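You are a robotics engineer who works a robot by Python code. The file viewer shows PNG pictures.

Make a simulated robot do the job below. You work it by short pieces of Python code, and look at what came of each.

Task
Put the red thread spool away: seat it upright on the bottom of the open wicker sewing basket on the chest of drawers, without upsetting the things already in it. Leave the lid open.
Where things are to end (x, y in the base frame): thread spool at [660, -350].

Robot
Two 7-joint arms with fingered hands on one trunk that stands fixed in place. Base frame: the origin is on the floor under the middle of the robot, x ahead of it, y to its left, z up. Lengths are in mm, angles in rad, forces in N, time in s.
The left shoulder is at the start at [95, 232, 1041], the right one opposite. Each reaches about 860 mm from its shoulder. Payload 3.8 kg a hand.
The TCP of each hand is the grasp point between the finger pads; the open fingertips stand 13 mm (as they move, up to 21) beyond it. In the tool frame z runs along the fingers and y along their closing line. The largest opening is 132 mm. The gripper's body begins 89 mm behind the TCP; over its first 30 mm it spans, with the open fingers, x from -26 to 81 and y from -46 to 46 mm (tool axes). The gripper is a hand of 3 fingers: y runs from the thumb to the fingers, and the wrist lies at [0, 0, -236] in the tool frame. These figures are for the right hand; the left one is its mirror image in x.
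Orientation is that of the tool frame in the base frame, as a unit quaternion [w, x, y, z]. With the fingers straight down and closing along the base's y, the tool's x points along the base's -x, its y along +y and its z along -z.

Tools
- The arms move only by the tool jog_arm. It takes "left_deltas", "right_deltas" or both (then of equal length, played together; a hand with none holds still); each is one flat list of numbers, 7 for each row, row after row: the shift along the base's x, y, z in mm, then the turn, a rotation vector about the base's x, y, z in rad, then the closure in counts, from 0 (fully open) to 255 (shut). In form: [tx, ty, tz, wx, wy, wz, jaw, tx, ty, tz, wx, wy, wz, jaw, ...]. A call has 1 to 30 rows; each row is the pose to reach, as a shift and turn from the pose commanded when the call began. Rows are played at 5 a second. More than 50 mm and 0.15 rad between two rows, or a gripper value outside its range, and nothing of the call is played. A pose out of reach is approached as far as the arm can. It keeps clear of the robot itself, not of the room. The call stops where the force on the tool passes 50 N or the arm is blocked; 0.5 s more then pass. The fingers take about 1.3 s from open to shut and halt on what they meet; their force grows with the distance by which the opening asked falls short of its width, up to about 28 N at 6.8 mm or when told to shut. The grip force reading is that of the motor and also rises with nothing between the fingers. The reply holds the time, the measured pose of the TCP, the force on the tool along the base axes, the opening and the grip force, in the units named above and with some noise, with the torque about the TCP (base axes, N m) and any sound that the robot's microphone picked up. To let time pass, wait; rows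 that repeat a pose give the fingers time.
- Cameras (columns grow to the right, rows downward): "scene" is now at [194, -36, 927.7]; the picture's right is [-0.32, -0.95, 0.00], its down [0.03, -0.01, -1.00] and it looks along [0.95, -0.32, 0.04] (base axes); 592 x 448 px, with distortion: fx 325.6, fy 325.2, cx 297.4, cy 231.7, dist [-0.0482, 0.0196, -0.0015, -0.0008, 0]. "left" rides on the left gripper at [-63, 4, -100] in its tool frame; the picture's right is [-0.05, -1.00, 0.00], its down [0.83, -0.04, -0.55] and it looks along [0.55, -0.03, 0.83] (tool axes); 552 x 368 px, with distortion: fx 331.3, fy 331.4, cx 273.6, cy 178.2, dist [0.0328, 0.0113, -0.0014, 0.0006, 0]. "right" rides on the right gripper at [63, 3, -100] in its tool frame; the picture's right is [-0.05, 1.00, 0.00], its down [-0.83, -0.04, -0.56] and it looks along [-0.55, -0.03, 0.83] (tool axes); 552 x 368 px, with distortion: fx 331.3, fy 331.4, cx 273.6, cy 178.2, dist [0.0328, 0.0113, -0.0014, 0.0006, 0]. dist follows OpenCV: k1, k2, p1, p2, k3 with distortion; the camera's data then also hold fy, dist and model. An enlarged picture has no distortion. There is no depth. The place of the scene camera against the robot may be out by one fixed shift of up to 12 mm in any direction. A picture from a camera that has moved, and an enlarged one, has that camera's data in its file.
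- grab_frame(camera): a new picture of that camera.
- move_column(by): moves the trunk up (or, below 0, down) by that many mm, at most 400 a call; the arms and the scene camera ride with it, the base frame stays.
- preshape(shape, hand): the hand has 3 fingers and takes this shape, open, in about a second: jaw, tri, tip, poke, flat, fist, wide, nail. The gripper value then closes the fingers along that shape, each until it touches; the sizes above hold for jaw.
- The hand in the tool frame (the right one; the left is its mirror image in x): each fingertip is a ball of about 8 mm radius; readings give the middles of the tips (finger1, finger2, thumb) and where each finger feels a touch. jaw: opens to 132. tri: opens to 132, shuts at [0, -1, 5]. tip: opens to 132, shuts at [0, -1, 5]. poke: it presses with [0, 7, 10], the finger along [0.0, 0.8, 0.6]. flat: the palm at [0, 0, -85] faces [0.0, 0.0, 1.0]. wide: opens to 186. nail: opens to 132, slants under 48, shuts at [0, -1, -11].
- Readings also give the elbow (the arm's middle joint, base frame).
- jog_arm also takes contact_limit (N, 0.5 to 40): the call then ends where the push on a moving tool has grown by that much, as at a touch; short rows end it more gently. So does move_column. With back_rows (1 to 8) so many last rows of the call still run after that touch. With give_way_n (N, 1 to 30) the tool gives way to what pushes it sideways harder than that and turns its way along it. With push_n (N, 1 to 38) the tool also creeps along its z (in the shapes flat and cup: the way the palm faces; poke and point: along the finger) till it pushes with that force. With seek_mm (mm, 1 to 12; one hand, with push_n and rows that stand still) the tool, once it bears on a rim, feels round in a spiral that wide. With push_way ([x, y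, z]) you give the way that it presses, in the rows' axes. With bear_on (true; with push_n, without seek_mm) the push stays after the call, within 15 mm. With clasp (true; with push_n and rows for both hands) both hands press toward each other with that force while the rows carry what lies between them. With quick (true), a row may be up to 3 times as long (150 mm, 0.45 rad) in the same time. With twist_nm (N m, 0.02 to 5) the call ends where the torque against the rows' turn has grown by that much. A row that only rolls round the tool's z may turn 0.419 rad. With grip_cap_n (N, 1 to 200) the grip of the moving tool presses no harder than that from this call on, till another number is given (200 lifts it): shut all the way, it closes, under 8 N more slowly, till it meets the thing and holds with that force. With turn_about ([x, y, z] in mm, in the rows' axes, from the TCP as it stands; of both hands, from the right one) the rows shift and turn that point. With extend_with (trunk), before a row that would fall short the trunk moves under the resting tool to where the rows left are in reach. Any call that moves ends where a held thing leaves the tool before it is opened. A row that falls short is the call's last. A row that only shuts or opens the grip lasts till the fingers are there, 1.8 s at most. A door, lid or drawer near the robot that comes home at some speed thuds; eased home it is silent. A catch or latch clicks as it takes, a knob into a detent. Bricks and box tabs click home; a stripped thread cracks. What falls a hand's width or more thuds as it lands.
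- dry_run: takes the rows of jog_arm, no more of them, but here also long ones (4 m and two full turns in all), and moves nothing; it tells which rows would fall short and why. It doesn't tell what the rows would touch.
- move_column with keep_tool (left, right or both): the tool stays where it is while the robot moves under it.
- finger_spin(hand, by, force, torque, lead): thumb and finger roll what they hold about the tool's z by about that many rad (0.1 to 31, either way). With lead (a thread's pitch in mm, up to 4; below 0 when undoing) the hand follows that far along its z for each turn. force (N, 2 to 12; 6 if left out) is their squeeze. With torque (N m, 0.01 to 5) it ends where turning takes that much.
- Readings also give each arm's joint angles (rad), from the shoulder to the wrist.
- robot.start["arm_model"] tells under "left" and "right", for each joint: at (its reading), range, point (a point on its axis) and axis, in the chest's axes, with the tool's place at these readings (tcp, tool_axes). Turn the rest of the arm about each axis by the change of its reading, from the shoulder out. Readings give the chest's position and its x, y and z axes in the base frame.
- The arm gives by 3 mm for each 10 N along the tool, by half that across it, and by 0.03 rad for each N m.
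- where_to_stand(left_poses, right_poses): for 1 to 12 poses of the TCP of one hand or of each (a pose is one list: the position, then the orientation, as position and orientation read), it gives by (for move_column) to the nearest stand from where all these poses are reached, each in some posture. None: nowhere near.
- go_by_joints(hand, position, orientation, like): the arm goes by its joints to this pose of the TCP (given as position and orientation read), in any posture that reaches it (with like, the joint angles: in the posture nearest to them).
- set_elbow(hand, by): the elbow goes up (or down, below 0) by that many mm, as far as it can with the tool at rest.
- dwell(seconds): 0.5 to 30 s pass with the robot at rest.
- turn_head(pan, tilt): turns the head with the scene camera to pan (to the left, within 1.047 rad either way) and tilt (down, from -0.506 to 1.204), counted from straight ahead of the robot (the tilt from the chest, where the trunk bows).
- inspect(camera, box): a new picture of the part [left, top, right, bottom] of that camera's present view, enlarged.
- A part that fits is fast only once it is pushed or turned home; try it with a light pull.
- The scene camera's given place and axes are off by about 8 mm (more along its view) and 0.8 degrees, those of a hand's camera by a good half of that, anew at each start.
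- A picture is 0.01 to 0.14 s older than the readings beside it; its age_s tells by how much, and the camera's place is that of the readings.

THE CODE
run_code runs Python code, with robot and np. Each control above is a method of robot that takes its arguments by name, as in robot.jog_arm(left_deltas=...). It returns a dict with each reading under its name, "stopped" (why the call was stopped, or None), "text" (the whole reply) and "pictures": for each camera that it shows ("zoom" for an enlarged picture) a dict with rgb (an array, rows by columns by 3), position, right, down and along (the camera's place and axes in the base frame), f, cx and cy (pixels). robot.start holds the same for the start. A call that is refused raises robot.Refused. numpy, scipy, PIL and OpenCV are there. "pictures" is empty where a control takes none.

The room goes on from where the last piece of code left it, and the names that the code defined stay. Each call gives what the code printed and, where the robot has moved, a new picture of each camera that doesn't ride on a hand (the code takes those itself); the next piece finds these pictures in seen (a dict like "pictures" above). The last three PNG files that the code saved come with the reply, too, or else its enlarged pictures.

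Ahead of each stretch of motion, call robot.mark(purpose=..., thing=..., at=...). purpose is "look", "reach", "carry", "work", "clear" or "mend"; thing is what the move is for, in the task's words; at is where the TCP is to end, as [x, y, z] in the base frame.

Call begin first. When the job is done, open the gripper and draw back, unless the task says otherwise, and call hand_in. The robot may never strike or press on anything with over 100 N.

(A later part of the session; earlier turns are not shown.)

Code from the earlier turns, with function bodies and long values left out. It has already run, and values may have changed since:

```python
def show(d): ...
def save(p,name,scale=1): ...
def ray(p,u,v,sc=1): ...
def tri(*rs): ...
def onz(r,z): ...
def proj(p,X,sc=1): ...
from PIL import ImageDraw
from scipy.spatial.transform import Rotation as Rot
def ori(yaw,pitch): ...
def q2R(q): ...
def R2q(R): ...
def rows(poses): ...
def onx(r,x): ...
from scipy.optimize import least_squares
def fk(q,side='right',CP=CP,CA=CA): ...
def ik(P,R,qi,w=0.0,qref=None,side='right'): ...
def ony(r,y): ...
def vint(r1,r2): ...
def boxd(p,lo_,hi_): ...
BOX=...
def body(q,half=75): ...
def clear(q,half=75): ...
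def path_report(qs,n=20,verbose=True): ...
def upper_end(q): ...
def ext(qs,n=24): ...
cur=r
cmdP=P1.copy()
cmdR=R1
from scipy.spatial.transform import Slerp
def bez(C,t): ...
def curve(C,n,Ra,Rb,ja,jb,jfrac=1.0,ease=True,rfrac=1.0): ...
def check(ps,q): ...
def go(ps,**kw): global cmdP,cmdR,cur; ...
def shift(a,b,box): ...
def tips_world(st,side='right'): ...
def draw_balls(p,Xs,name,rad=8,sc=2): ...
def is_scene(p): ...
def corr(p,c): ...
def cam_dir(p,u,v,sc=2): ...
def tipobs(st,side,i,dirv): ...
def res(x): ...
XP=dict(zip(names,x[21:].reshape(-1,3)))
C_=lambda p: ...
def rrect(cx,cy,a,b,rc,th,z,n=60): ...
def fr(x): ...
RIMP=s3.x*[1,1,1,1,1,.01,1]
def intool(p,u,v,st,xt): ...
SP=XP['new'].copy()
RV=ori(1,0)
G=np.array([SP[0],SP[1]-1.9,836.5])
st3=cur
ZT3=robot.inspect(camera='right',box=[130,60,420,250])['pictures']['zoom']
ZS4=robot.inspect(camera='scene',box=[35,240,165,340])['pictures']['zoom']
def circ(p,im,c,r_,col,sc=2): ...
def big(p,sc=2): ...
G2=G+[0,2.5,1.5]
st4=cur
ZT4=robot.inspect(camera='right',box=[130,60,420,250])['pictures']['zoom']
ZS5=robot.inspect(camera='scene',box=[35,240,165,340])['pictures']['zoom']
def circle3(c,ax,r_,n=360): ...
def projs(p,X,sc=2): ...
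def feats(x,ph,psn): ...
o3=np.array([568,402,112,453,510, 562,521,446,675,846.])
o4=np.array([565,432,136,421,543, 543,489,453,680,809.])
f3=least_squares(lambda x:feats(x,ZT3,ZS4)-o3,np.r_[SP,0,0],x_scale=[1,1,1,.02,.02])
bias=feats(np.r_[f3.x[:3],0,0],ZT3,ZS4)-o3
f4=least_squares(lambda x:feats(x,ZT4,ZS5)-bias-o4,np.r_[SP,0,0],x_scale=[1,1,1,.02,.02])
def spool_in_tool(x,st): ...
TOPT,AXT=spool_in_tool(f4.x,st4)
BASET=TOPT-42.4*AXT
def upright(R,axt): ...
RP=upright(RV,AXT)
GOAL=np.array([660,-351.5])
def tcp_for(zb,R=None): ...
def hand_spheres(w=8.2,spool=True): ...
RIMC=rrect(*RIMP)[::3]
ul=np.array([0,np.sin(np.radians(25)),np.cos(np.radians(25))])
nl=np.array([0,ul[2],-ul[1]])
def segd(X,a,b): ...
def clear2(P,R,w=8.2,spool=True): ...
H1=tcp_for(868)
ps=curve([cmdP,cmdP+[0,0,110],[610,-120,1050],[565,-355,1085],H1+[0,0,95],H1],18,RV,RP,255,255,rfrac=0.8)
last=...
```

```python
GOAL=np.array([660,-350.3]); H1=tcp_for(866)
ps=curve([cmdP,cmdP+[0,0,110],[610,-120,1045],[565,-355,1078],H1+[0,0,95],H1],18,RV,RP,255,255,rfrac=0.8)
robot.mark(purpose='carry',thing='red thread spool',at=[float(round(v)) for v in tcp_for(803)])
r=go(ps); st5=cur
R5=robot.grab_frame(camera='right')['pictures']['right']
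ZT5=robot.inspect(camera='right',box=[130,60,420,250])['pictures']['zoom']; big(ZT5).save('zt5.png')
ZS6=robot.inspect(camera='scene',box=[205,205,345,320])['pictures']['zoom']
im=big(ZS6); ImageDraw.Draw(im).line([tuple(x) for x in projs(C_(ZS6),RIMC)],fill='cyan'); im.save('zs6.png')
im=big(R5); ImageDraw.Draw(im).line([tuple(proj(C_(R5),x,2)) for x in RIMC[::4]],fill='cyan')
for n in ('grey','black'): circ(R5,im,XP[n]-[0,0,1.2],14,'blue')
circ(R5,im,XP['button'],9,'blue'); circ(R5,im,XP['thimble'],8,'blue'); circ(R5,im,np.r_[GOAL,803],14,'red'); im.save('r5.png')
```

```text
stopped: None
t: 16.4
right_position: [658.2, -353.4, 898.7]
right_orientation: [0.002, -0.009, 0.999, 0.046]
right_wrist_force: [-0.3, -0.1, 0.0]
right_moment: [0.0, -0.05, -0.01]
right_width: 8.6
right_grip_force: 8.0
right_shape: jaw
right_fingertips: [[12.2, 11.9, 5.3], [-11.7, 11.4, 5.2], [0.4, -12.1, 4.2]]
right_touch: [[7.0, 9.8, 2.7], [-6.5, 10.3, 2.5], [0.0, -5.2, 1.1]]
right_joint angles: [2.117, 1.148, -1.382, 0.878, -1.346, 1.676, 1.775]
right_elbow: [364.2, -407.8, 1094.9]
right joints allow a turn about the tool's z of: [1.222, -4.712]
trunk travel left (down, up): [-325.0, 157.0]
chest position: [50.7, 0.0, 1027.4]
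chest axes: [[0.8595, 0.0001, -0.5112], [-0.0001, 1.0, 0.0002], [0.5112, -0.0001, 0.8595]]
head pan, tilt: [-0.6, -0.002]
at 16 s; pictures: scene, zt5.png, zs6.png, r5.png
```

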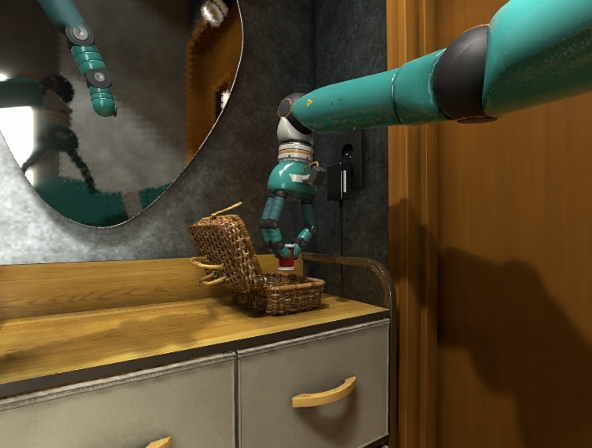

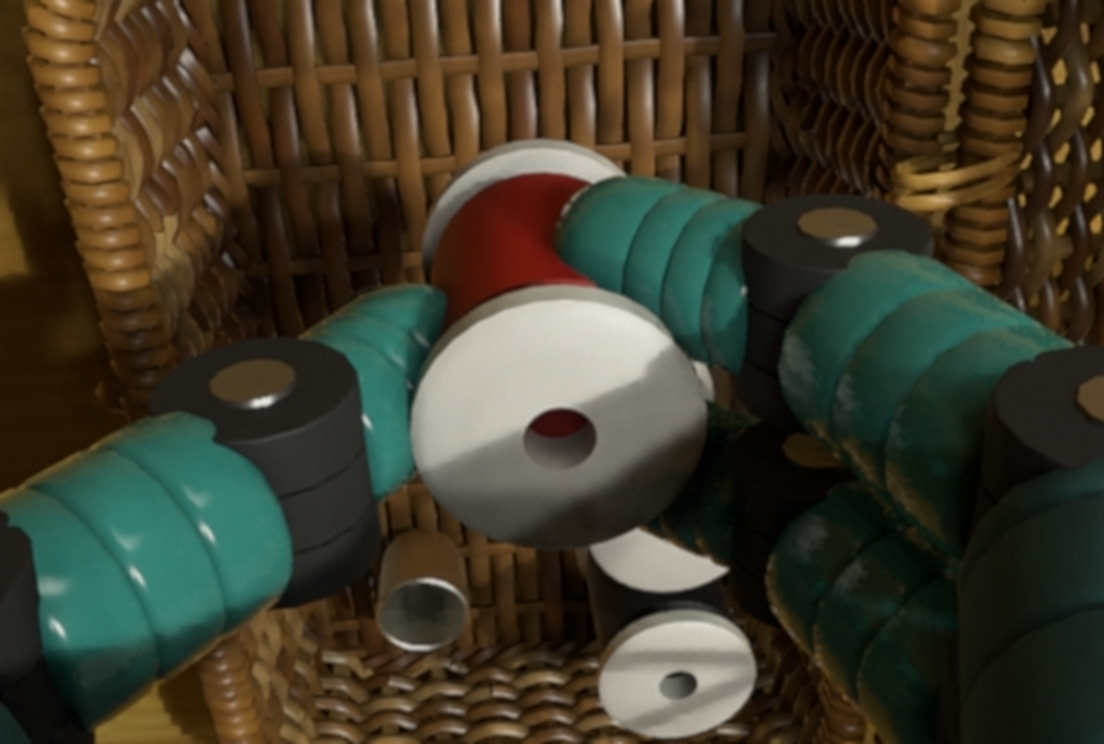

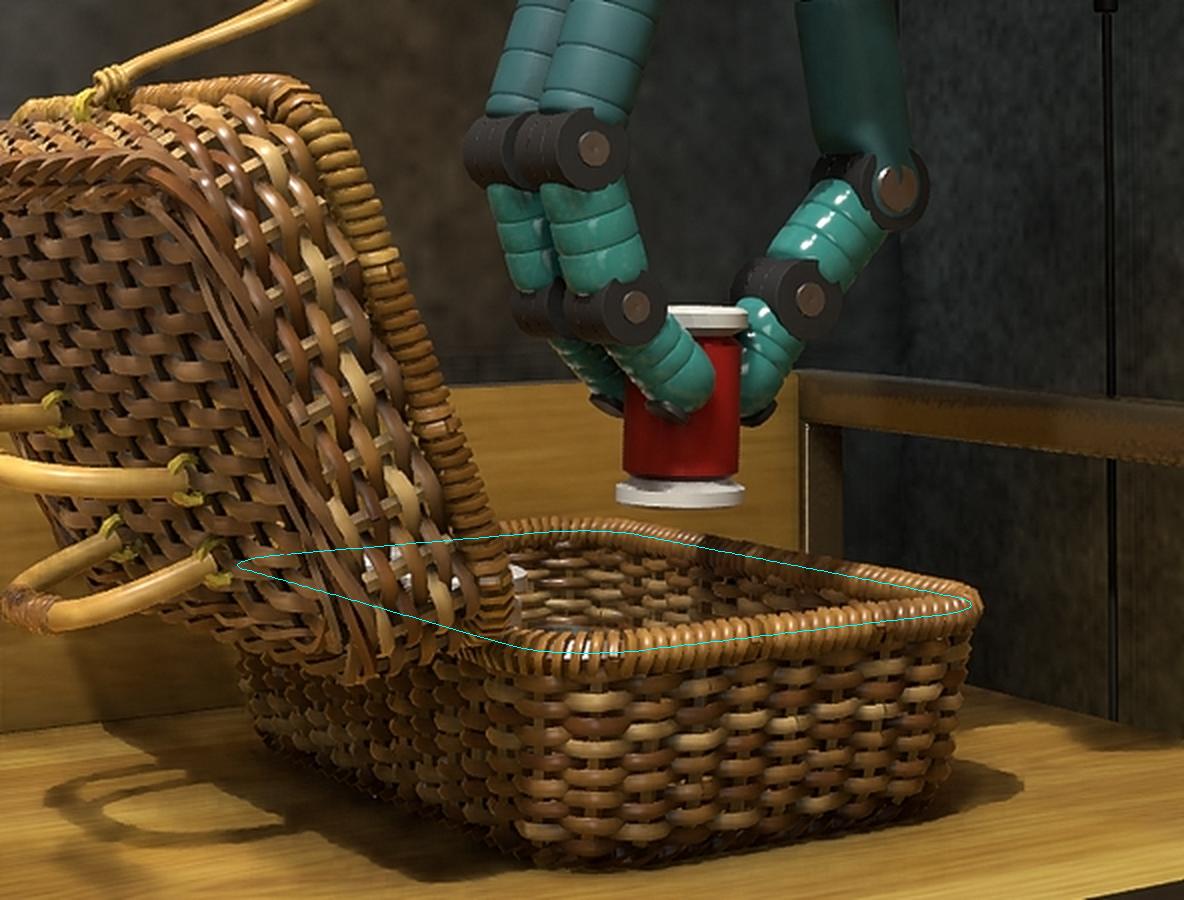

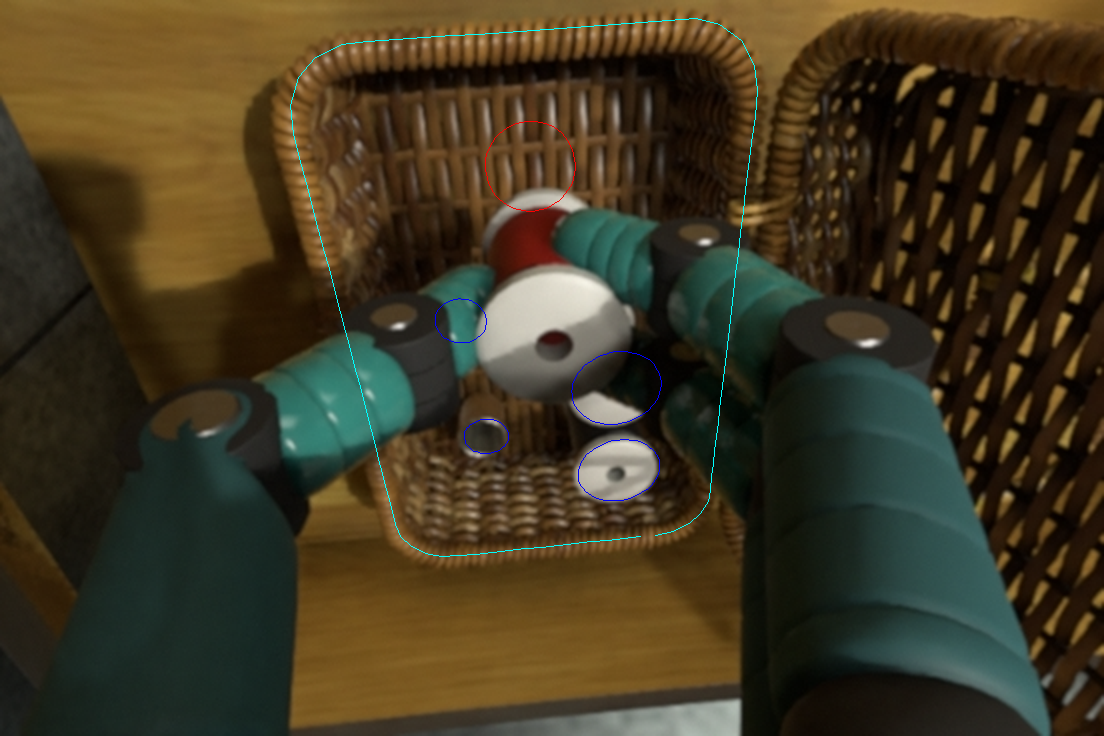

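```python
def feats2(x,ph,psn):
    top=x[:3]; ax=np.array([x[3],x[4],1]); ax/=np.linalg.norm(ax); ph=C_(ph); psn=C_(psn)
    bt=projs(ph,circle3(top-41.5*ax,ax,14)); bt2=projs(ph,circle3(top-38.5*ax,ax,14)); tp=projs(ph,circle3(top-1.2*ax,ax,14))
    sb=projs(psn,circle3(top-40*ax,ax,14)); stp=projs(psn,circle3(top-2.5*ax,ax,14))
    return np.r_[projs(ph,top[None])[0],bt[:,1].min(),bt2[:,0].min(),tp[:,1].max(),3*(stp[:,0].max()-sb[:,0].max())]
o5=np.array([560,438,140,423,548,3*(748-745.5)]); b5=np.r_[bias[:5],0]
Rn=q2R(st5['right_orientation']); xin=np.r_[Rn.apply(TOPT)+st5['right_position'],0,0]
f5=least_squares(lambda x:np.r_[feats2(x,ZT5,ZS6)-b5-o5,(x[:3]-xin[:3])*2],xin,x_scale=[1,1,1,.02,.02]); print(np.round(f5.x,3),np.round(f5.fun,1))
TOPT,AXT=spool_in_tool(f5.x,st5); BASET=TOPT-42.4*AXT; print(np.round(TOPT,1),np.round(AXT,3),np.round(BASET,1))
RP2=upright(RP,AXT); print('trim',np.round(np.degrees((RP2*RP.inv()).as_rotvec()),2))
assert np.degrees((RP2*RP.inv()).magnitude())<3
sl=Slerp([0,1],Rot.concatenate([RP,RP2]))
zs=[858,848,838,829,821,815,811,808,806,804.5,803,801.5,800,798.5]
ps=[(tcp_for(z,sl(min(1,(i+1)/4))),sl(min(1,(i+1)/4)),255) for i,z in enumerate(zs)]
print({k:round(v,1) for k,v in clear2(tcp_for(803,RP2),RP2).items()})
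robot.mark(purpose='carry',thing='red thread spool',at=[float(round(v)) for v in tcp_for(803,RP2)])
r=go(ps,contact_limit=2); st6=cur
print('base',np.round(q2R(cur['right_orientation']).apply(BASET)+cur['right_position'],1))
R6=robot.grab_frame(camera='right')['pictures']['right']; big(R6).save('r6.png')
ZT6=robot.inspect(camera='right',box=[130,60,420,250])['pictures']['zoom']; big(ZT6).save('zt6.png')
ZS7=robot.inspect(camera='scene',box=[225,225,345,320])['pictures']['zoom']; big(ZS7).save('zs7.png')
```

```text
[ 6.59373e+02 -3.52310e+02  9.06717e+02 -5.00000e-03 -1.90000e-02] [ 1.1  0.6 -0.3 -0.6 -0.1  0.4 -1.1 -3.5 -1.6]
[-1.2  1.8 -7.9] [ 0.     0.073 -0.997] [-1.2 -1.3 34.4]
trim [-0.9   0.02 -0.  ]
{'lid': 11.9, 'loop': 30.0, 'handle': 63.6, 'rim': 12.2, 'hinge': 12.1, 'grey': 22.4, 'lefthand': 261.1, 'leftcam': 310.0}
stopped: stopped in row 14 (right hand): the force on the tool changed by as much as was asked; the commanded pose now lies on the row's line, as far along as the tool got
t: 20.5
right_position: [659.1, -352.1, 836.5]
right_orientation: [0.001, -0.009, 0.999, 0.035]
right_wrist_force: [0.5, -0.7, 1.3]
right_moment: [0.02, -0.02, -0.04]
right_width: 8.5
right_grip_force: 6.1
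right_shape: jaw
right_fingertips: [[12.2, 11.9, 5.3], [-11.7, 11.4, 5.2], [0.4, -12.1, 4.2]]
right_touch: [[7.4, 9.5, 2.0], [-6.8, 9.4, 2.1], [0.2, -6.1, 0.5]]
right_joint angles: [2.011, 1.147, -1.389, 0.949, -1.363, 1.559, 1.808]
right_elbow: [363.7, -416.0, 1065.8]
right joints allow a turn about the tool's z of: [1.222, -4.712]
trunk travel left (down, up): [-328.0, 154.0]
chest position: [50.7, 0.2, 1027.4]
chest axes: [[0.8594, 0.0, -0.5112], [0.0, 1.0, 0.0], [0.5112, 0.0, 0.8594]]
head pan, tilt: [-0.6, -0.002]
stopped in row 14 (right hand): the force on the tool changed by as much as was asked; the commanded pose now lies on the row's line, as far along as the tool got
base [ 660.4 -351.   802.1]
at 20 s; pictures: scene, r6.png, zt6.png, zs7.png
```

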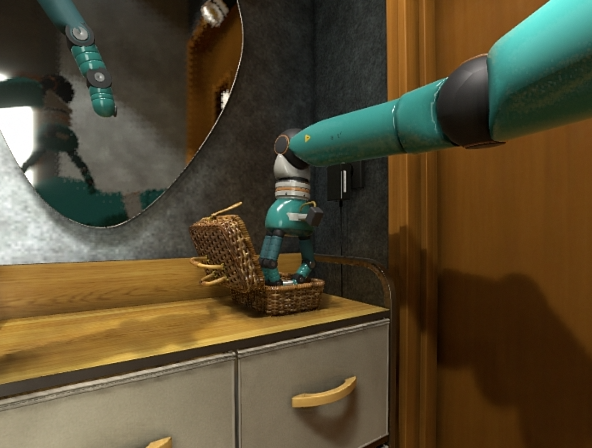

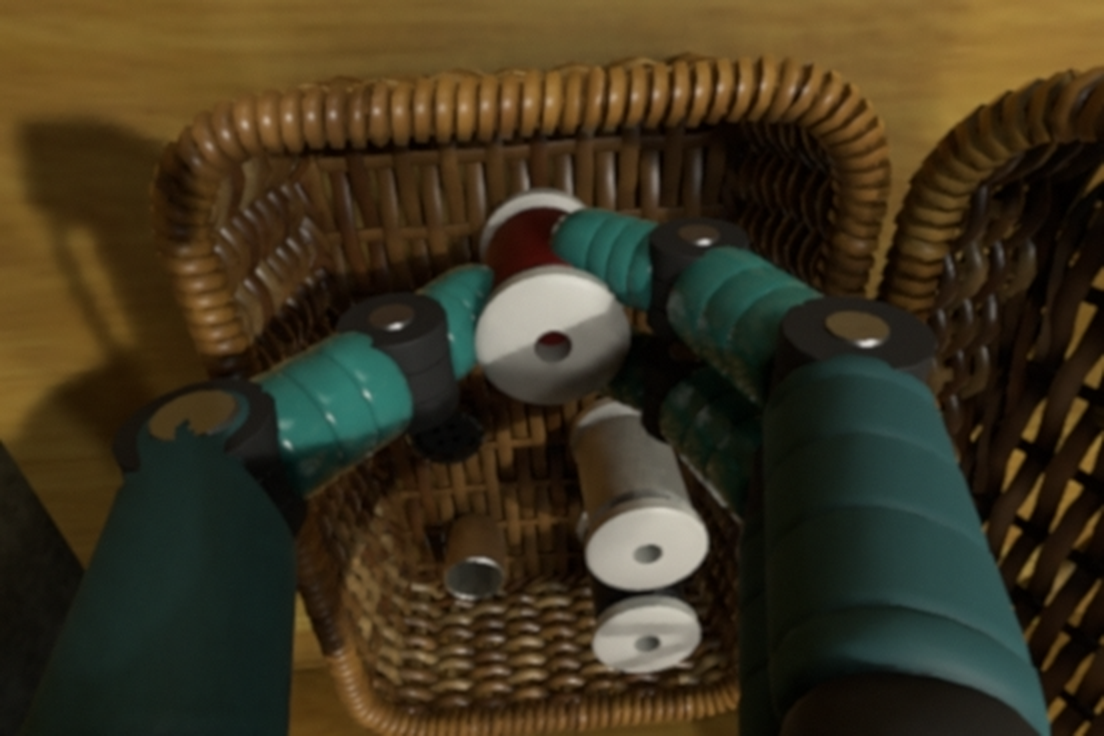

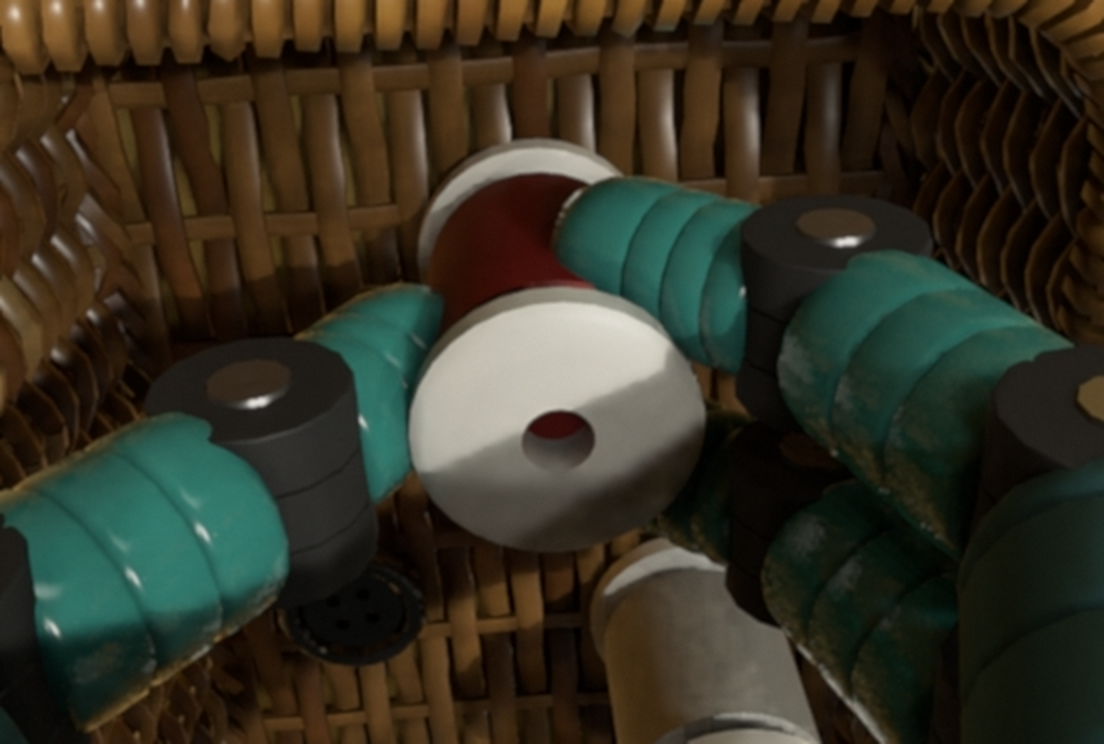

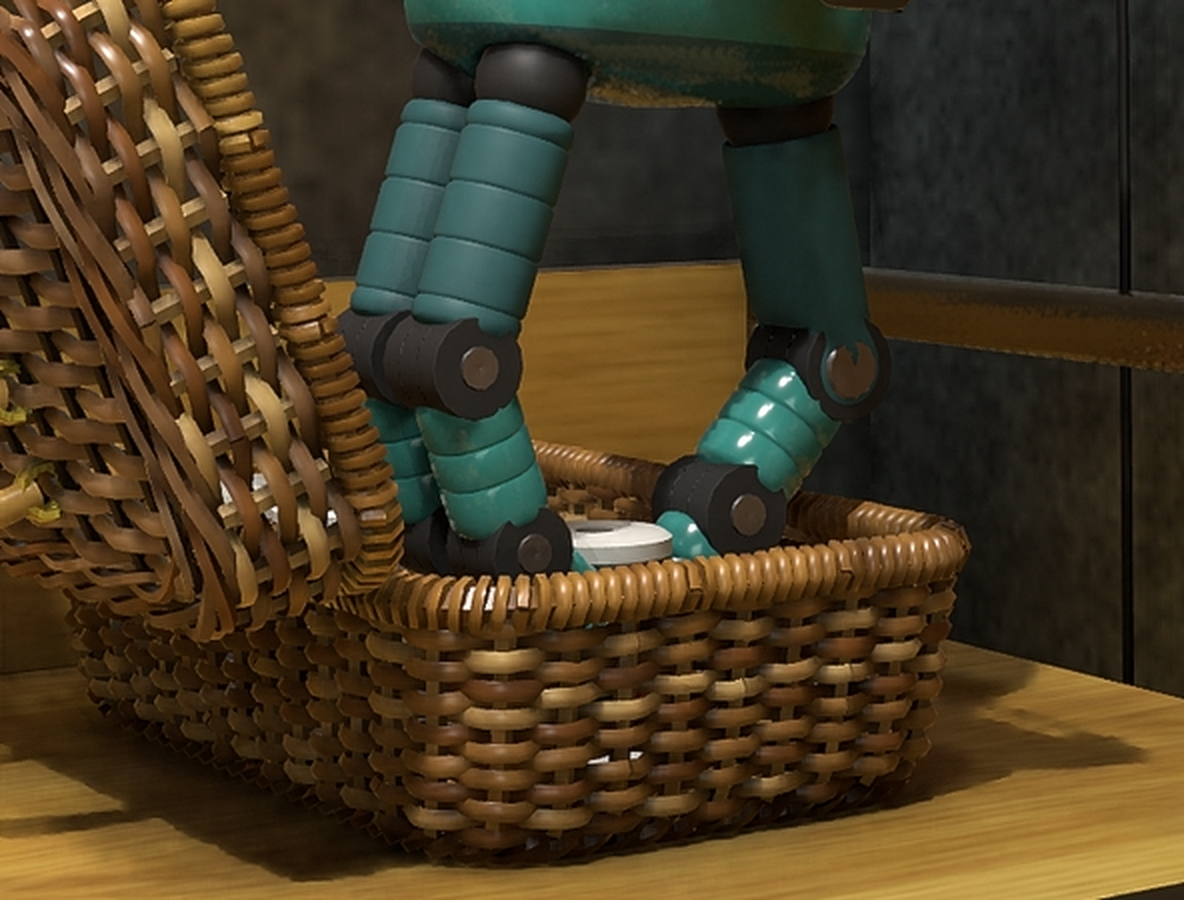

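```python
Pn=np.array(cur['right_position']); Rn=q2R(cur['right_orientation'])
for w in (30,33,36): print(w,{k:round(v,1) for k,v in clear2(Pn,Rn,w,False).items()})
robot.mark(purpose='clear',thing='red thread spool',at=[540,-350,1000])
r=go([(cmdP,cmdR,191)]); st7=cur
ZT7=robot.inspect(camera='right',box=[130,60,420,250])['pictures']['zoom']; big(ZT7).save('zt7.png')
ZS8=robot.inspect(camera='scene',box=[225,225,345,320])['pictures']['zoom']; big(ZS8).save('zs8.png')
```

```text
30 {'lid': 4.6, 'loop': 30.4, 'handle': 57.9, 'rim': 5.8, 'hinge': 6.1, 'grey': 22.5, 'lefthand': 261.4, 'leftcam': 309.8}
33 {'lid': 3.7, 'loop': 30.4, 'handle': 57.0, 'rim': 4.7, 'hinge': 5.4, 'grey': 22.6, 'lefthand': 261.4, 'leftcam': 309.8}
36 {'lid': 2.7, 'loop': 30.4, 'handle': 56.2, 'rim': 3.6, 'hinge': 4.7, 'grey': 22.7, 'lefthand': 261.4, 'leftcam': 309.8}
stopped: None
t: 21.8
right_position: [659.1, -352.2, 836.3]
right_orientation: [0.001, -0.009, 0.999, 0.035]
right_wrist_force: [0.2, -0.5, 0.1]
right_mean force: [-0.02, 0.17, 0.39]
right_moment: [0.01, -0.03, -0.01]
right_width: 32.1
right_grip_force: 0.0
right_shape: jaw
right_fingertips: [[12.5, 24.4, 4.9], [-11.7, 24.7, 5.9], [-0.1, -23.6, 4.1]]
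right_joint angles: [2.011, 1.147, -1.389, 0.949, -1.363, 1.559, 1.808]
right_elbow: [363.7, -416.0, 1065.8]
right joints allow a turn about the tool's z of: [1.222, -4.712]
trunk travel left (down, up): [-328.0, 154.0]
chest position: [50.7, 0.2, 1027.4]
chest axes: [[0.8594, 0.0, -0.5113], [0.0, 1.0, 0.0], [0.5113, 0.0, 0.8594]]
head pan, tilt: [-0.6, -0.002]
at 22 s; pictures: scene, zt7.png, zs8.png
```

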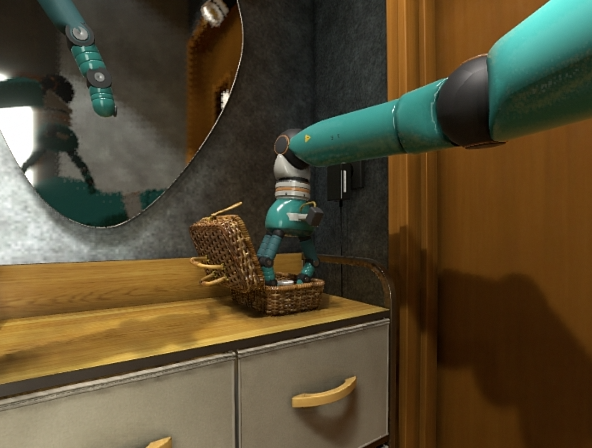

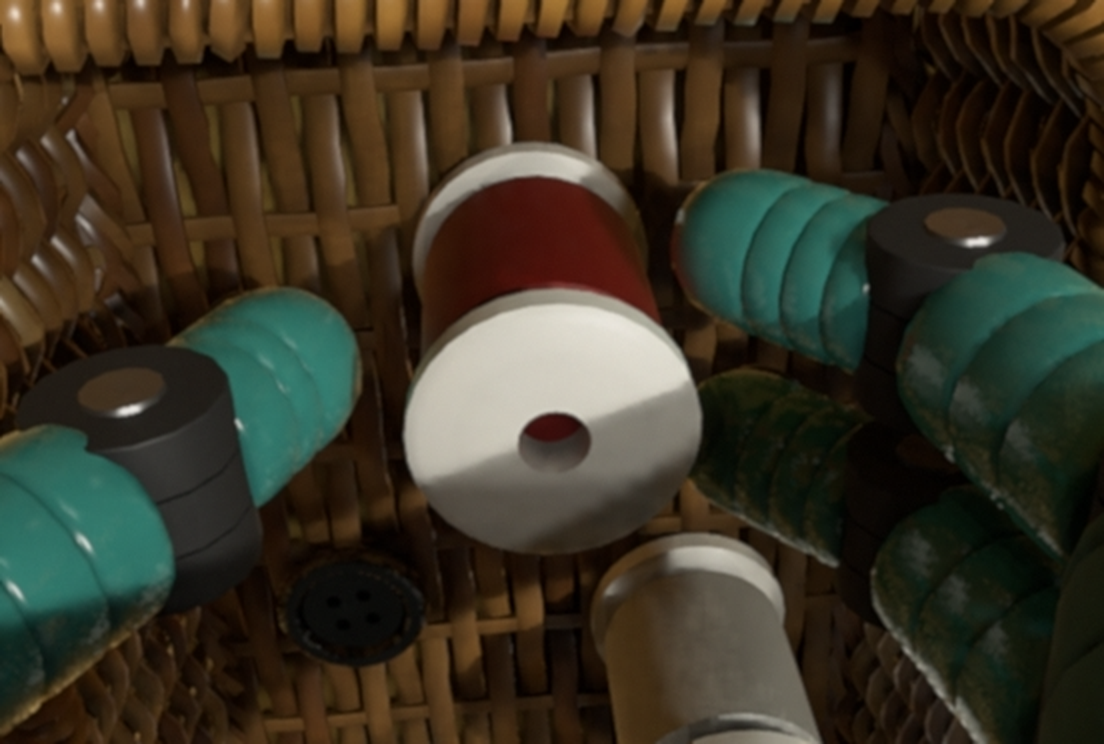

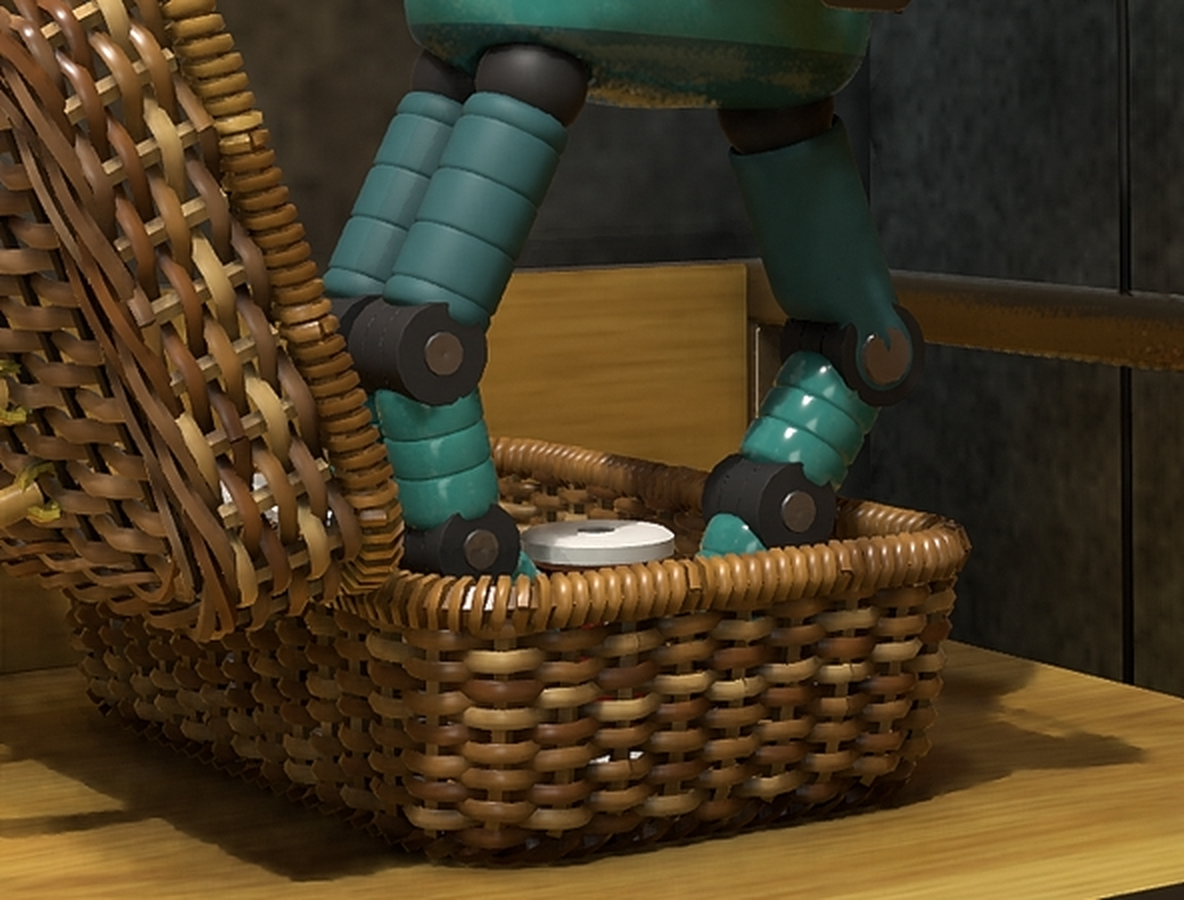

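```python
P0=cmdP.copy(); END=np.array([545,-340,1005.])
ps=[(P0+[0,0,dz],cmdR,191) for dz in (5,14,27,44)]
arc=curve([P0+[0,0,44],P0+[0,-4,110],[610,-350,990],END],7,cmdR,ori(1,8),191,191,ease=False)
js=[191,175,145,110,72,35,0]
ps+=[(P,R,j) for (P,R,_),j in zip(arc,js)]
q=np.array(cur['right_joint angles'])
for P,R,j in ps:
    w=132*(1-j/255); c=clear2(P,R,w,False); k=min(c,key=c.get); q,e=ik(P,R,q,0.3); print(np.round(P),j,k,round(c[k],1),'elbow',np.round(fk(q)[2][3]),round(e,1))
dr_=robot.dry_run(right_deltas=rows(ps))['text']; print(dr_)
```

```text
[ 659. -352.  842.] 191 lid 4.3 elbow [ 364. -417. 1067.] 0.0
[ 659. -352.  850.] 191 lid 7.8 elbow [ 364. -416. 1071.] 0.0
[ 659. -352.  864.] 191 lid 13.3 elbow [ 364. -414. 1077.] 0.0
[ 659. -352.  880.] 191 lid 20.5 elbow [ 365. -411. 1084.] 0.0
[ 656. -353.  907.] 191 loop 22.2 elbow [ 360. -415. 1096.] 0.0
[ 648. -353.  931.] 175 loop 23.4 elbow [ 351. -423. 1108.] 0.0
[ 634. -352.  954.] 145 loop 36.0 elbow [ 338. -434. 1118.] 0.0
[ 615. -350.  972.] 110 lid 41.8 elbow [ 323. -448. 1126.] 0.0
[ 594. -347.  987.] 72 lid 38.5 elbow [ 307. -461. 1132.] 0.0
[ 570. -344.  998.] 35 lid 42.6 elbow [ 289. -475. 1136.] 0.0
[ 545. -340. 1005.] 0 lid 58.8 elbow [ 271. -487. 1138.] 0.0
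every row is in reach
right fingertips at the last pose, as now bent (base frame): [[533.0, -316.0, 999.0], [557.0, -314.0, 1001.0], [546.0, -364.0, 1001.0]]
at 22 s; pictures: scene
```

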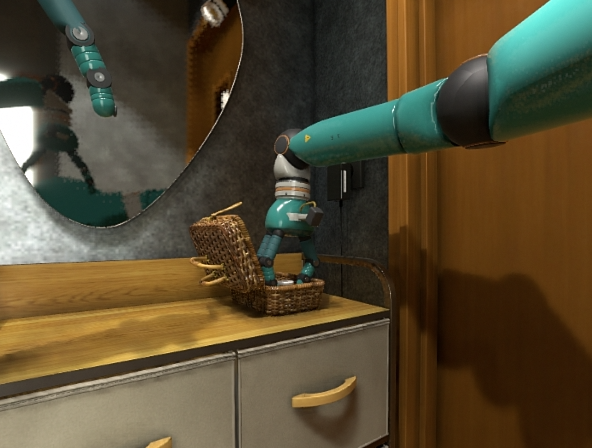

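```python
robot.mark(purpose='clear',thing='red thread spool',at=[float(v) for v in END])
r=go(ps); st8=cur
R8=robot.grab_frame(camera='right')['pictures']['right']
c0=proj(C_(R8),[690,-345,830]); print(c0)
ZF=robot.inspect(camera='right',box=[int(c0[0]-130),int(max(0,c0[1]-100)),int(c0[0]+150),int(max(0,c0[1]-100)+190)])['pictures']['zoom']
im=big(ZF)
for n in ('grey','black'): circ(ZF,im,XP[n]-[0,0,1.2],14,'blue')
circ(ZF,im,XP['button'],10,'blue'); circ(ZF,im,XP['thimble'],8,'blue'); circ(ZF,im,[660,-350,844],14,'lime'); ImageDraw.Draw(im).line([tuple(x) for x in projs(C_(ZF),RIMC)],fill='cyan'); im.save('zf.png')
ZB9=robot.inspect(camera='scene',box=[170,190,340,325])['pictures']['zoom']
im=big(ZB9); 
for n in ('loop','knot'):
    u,v=proj(C_(ZB9),XP[n],2); ImageDraw.Draw(im).ellipse([u-6,v-6,u+6,v+6],outline='cyan')
im.save('zb9.png')
```

```text
stopped: None
t: 24.5
right_position: [544.7, -342.7, 1004.2]
right_orientation: [0.07, -0.009, 0.998, 0.002]
right_wrist_force: [0.3, -0.7, -1.5]
right_moment: [0.05, -0.02, 0.02]
right_width: 114.2
right_grip_force: 0.1
right_shape: jaw
right_fingertips: [[11.7, 70.4, 6.1], [-12.0, 68.6, 6.3], [-0.1, -69.1, 5.1]]
right_joint angles: [2.26, 1.534, -1.265, 1.604, -1.337, 1.773, 2.169]
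right_elbow: [266.9, -491.2, 1135.1]
right joints allow a turn about the tool's z of: [0.873, -5.061]
trunk travel left (down, up): [-328.0, 154.0]
chest position: [50.7, 0.2, 1027.4]
chest axes: [[0.8594, 0.0, -0.5113], [0.0, 1.0, 0.0], [0.5113, 0.0, 0.8594]]
head pan, tilt: [-0.6, -0.002]
[272.09203049 164.99091136]
at 25 s; pictures: scene, zf.png, zb9.png
```

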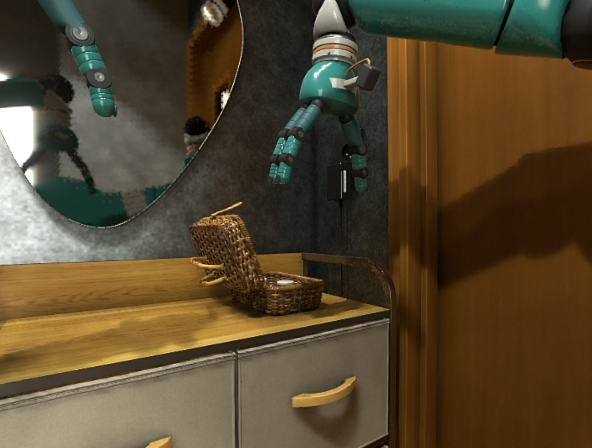

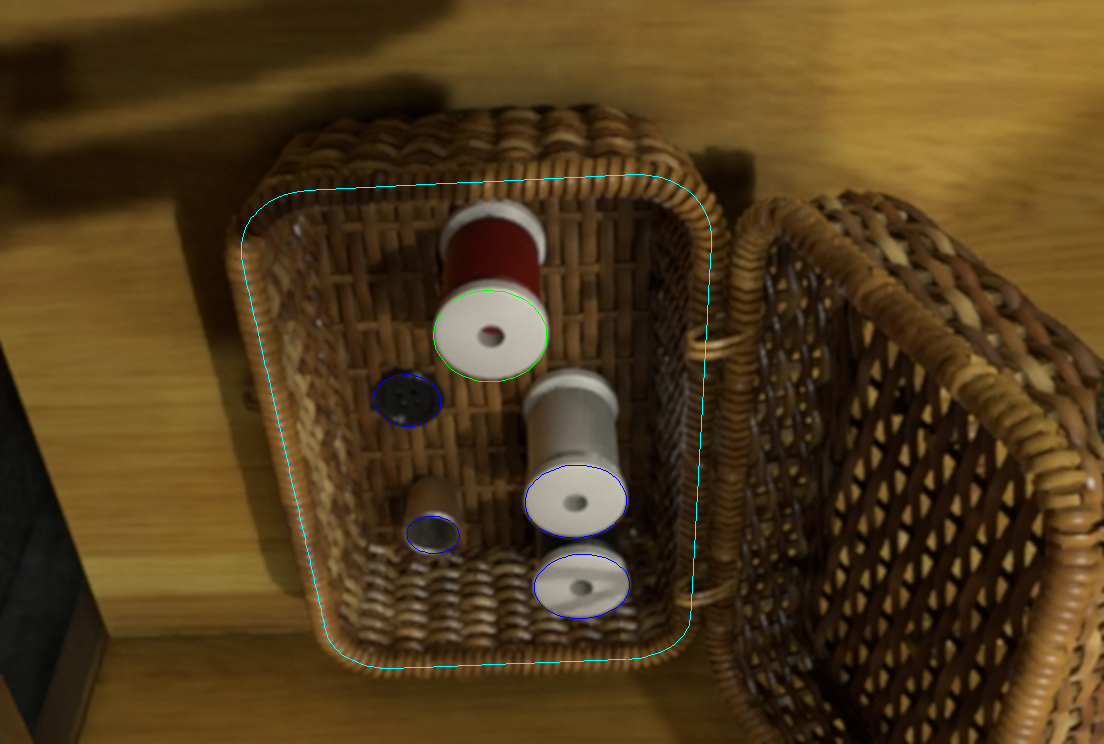

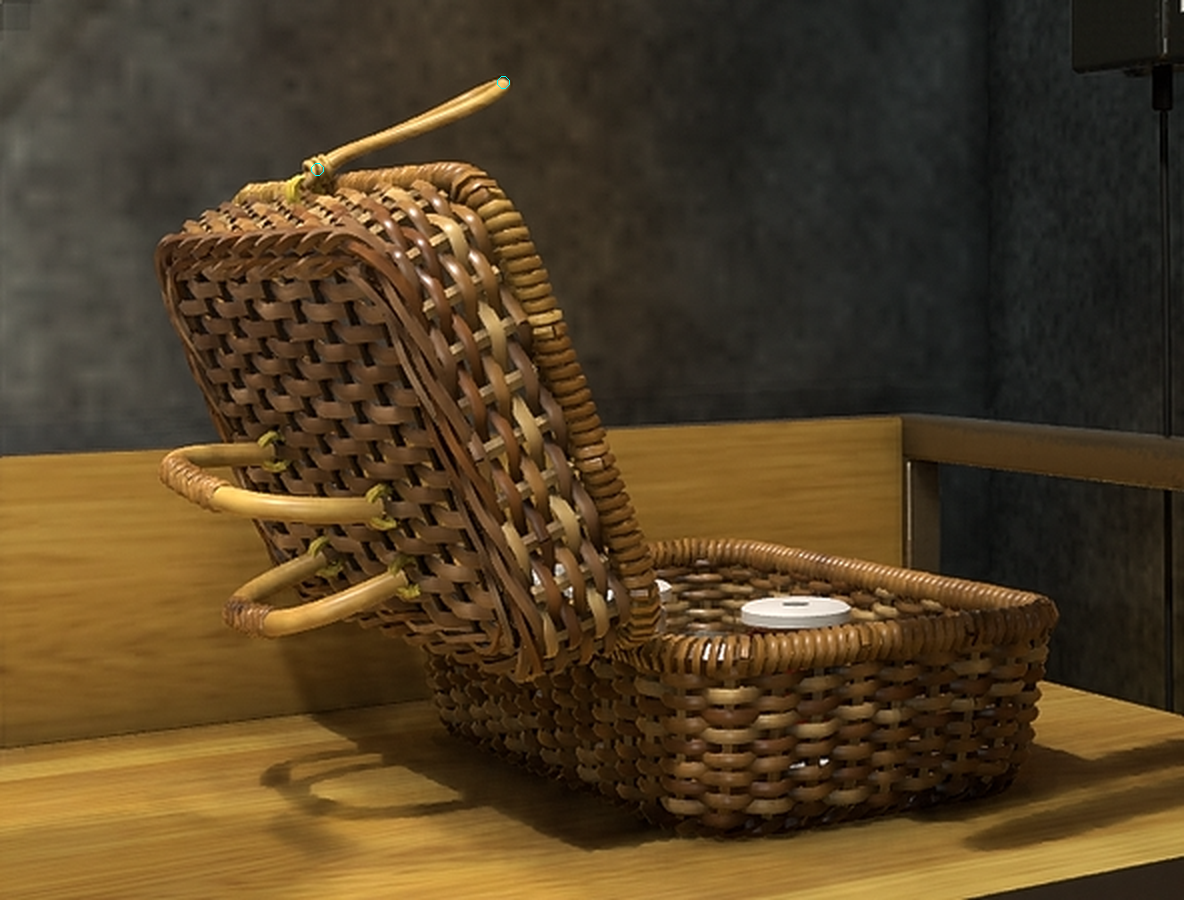

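Request:
hand_in()

```text
Handed in.
```

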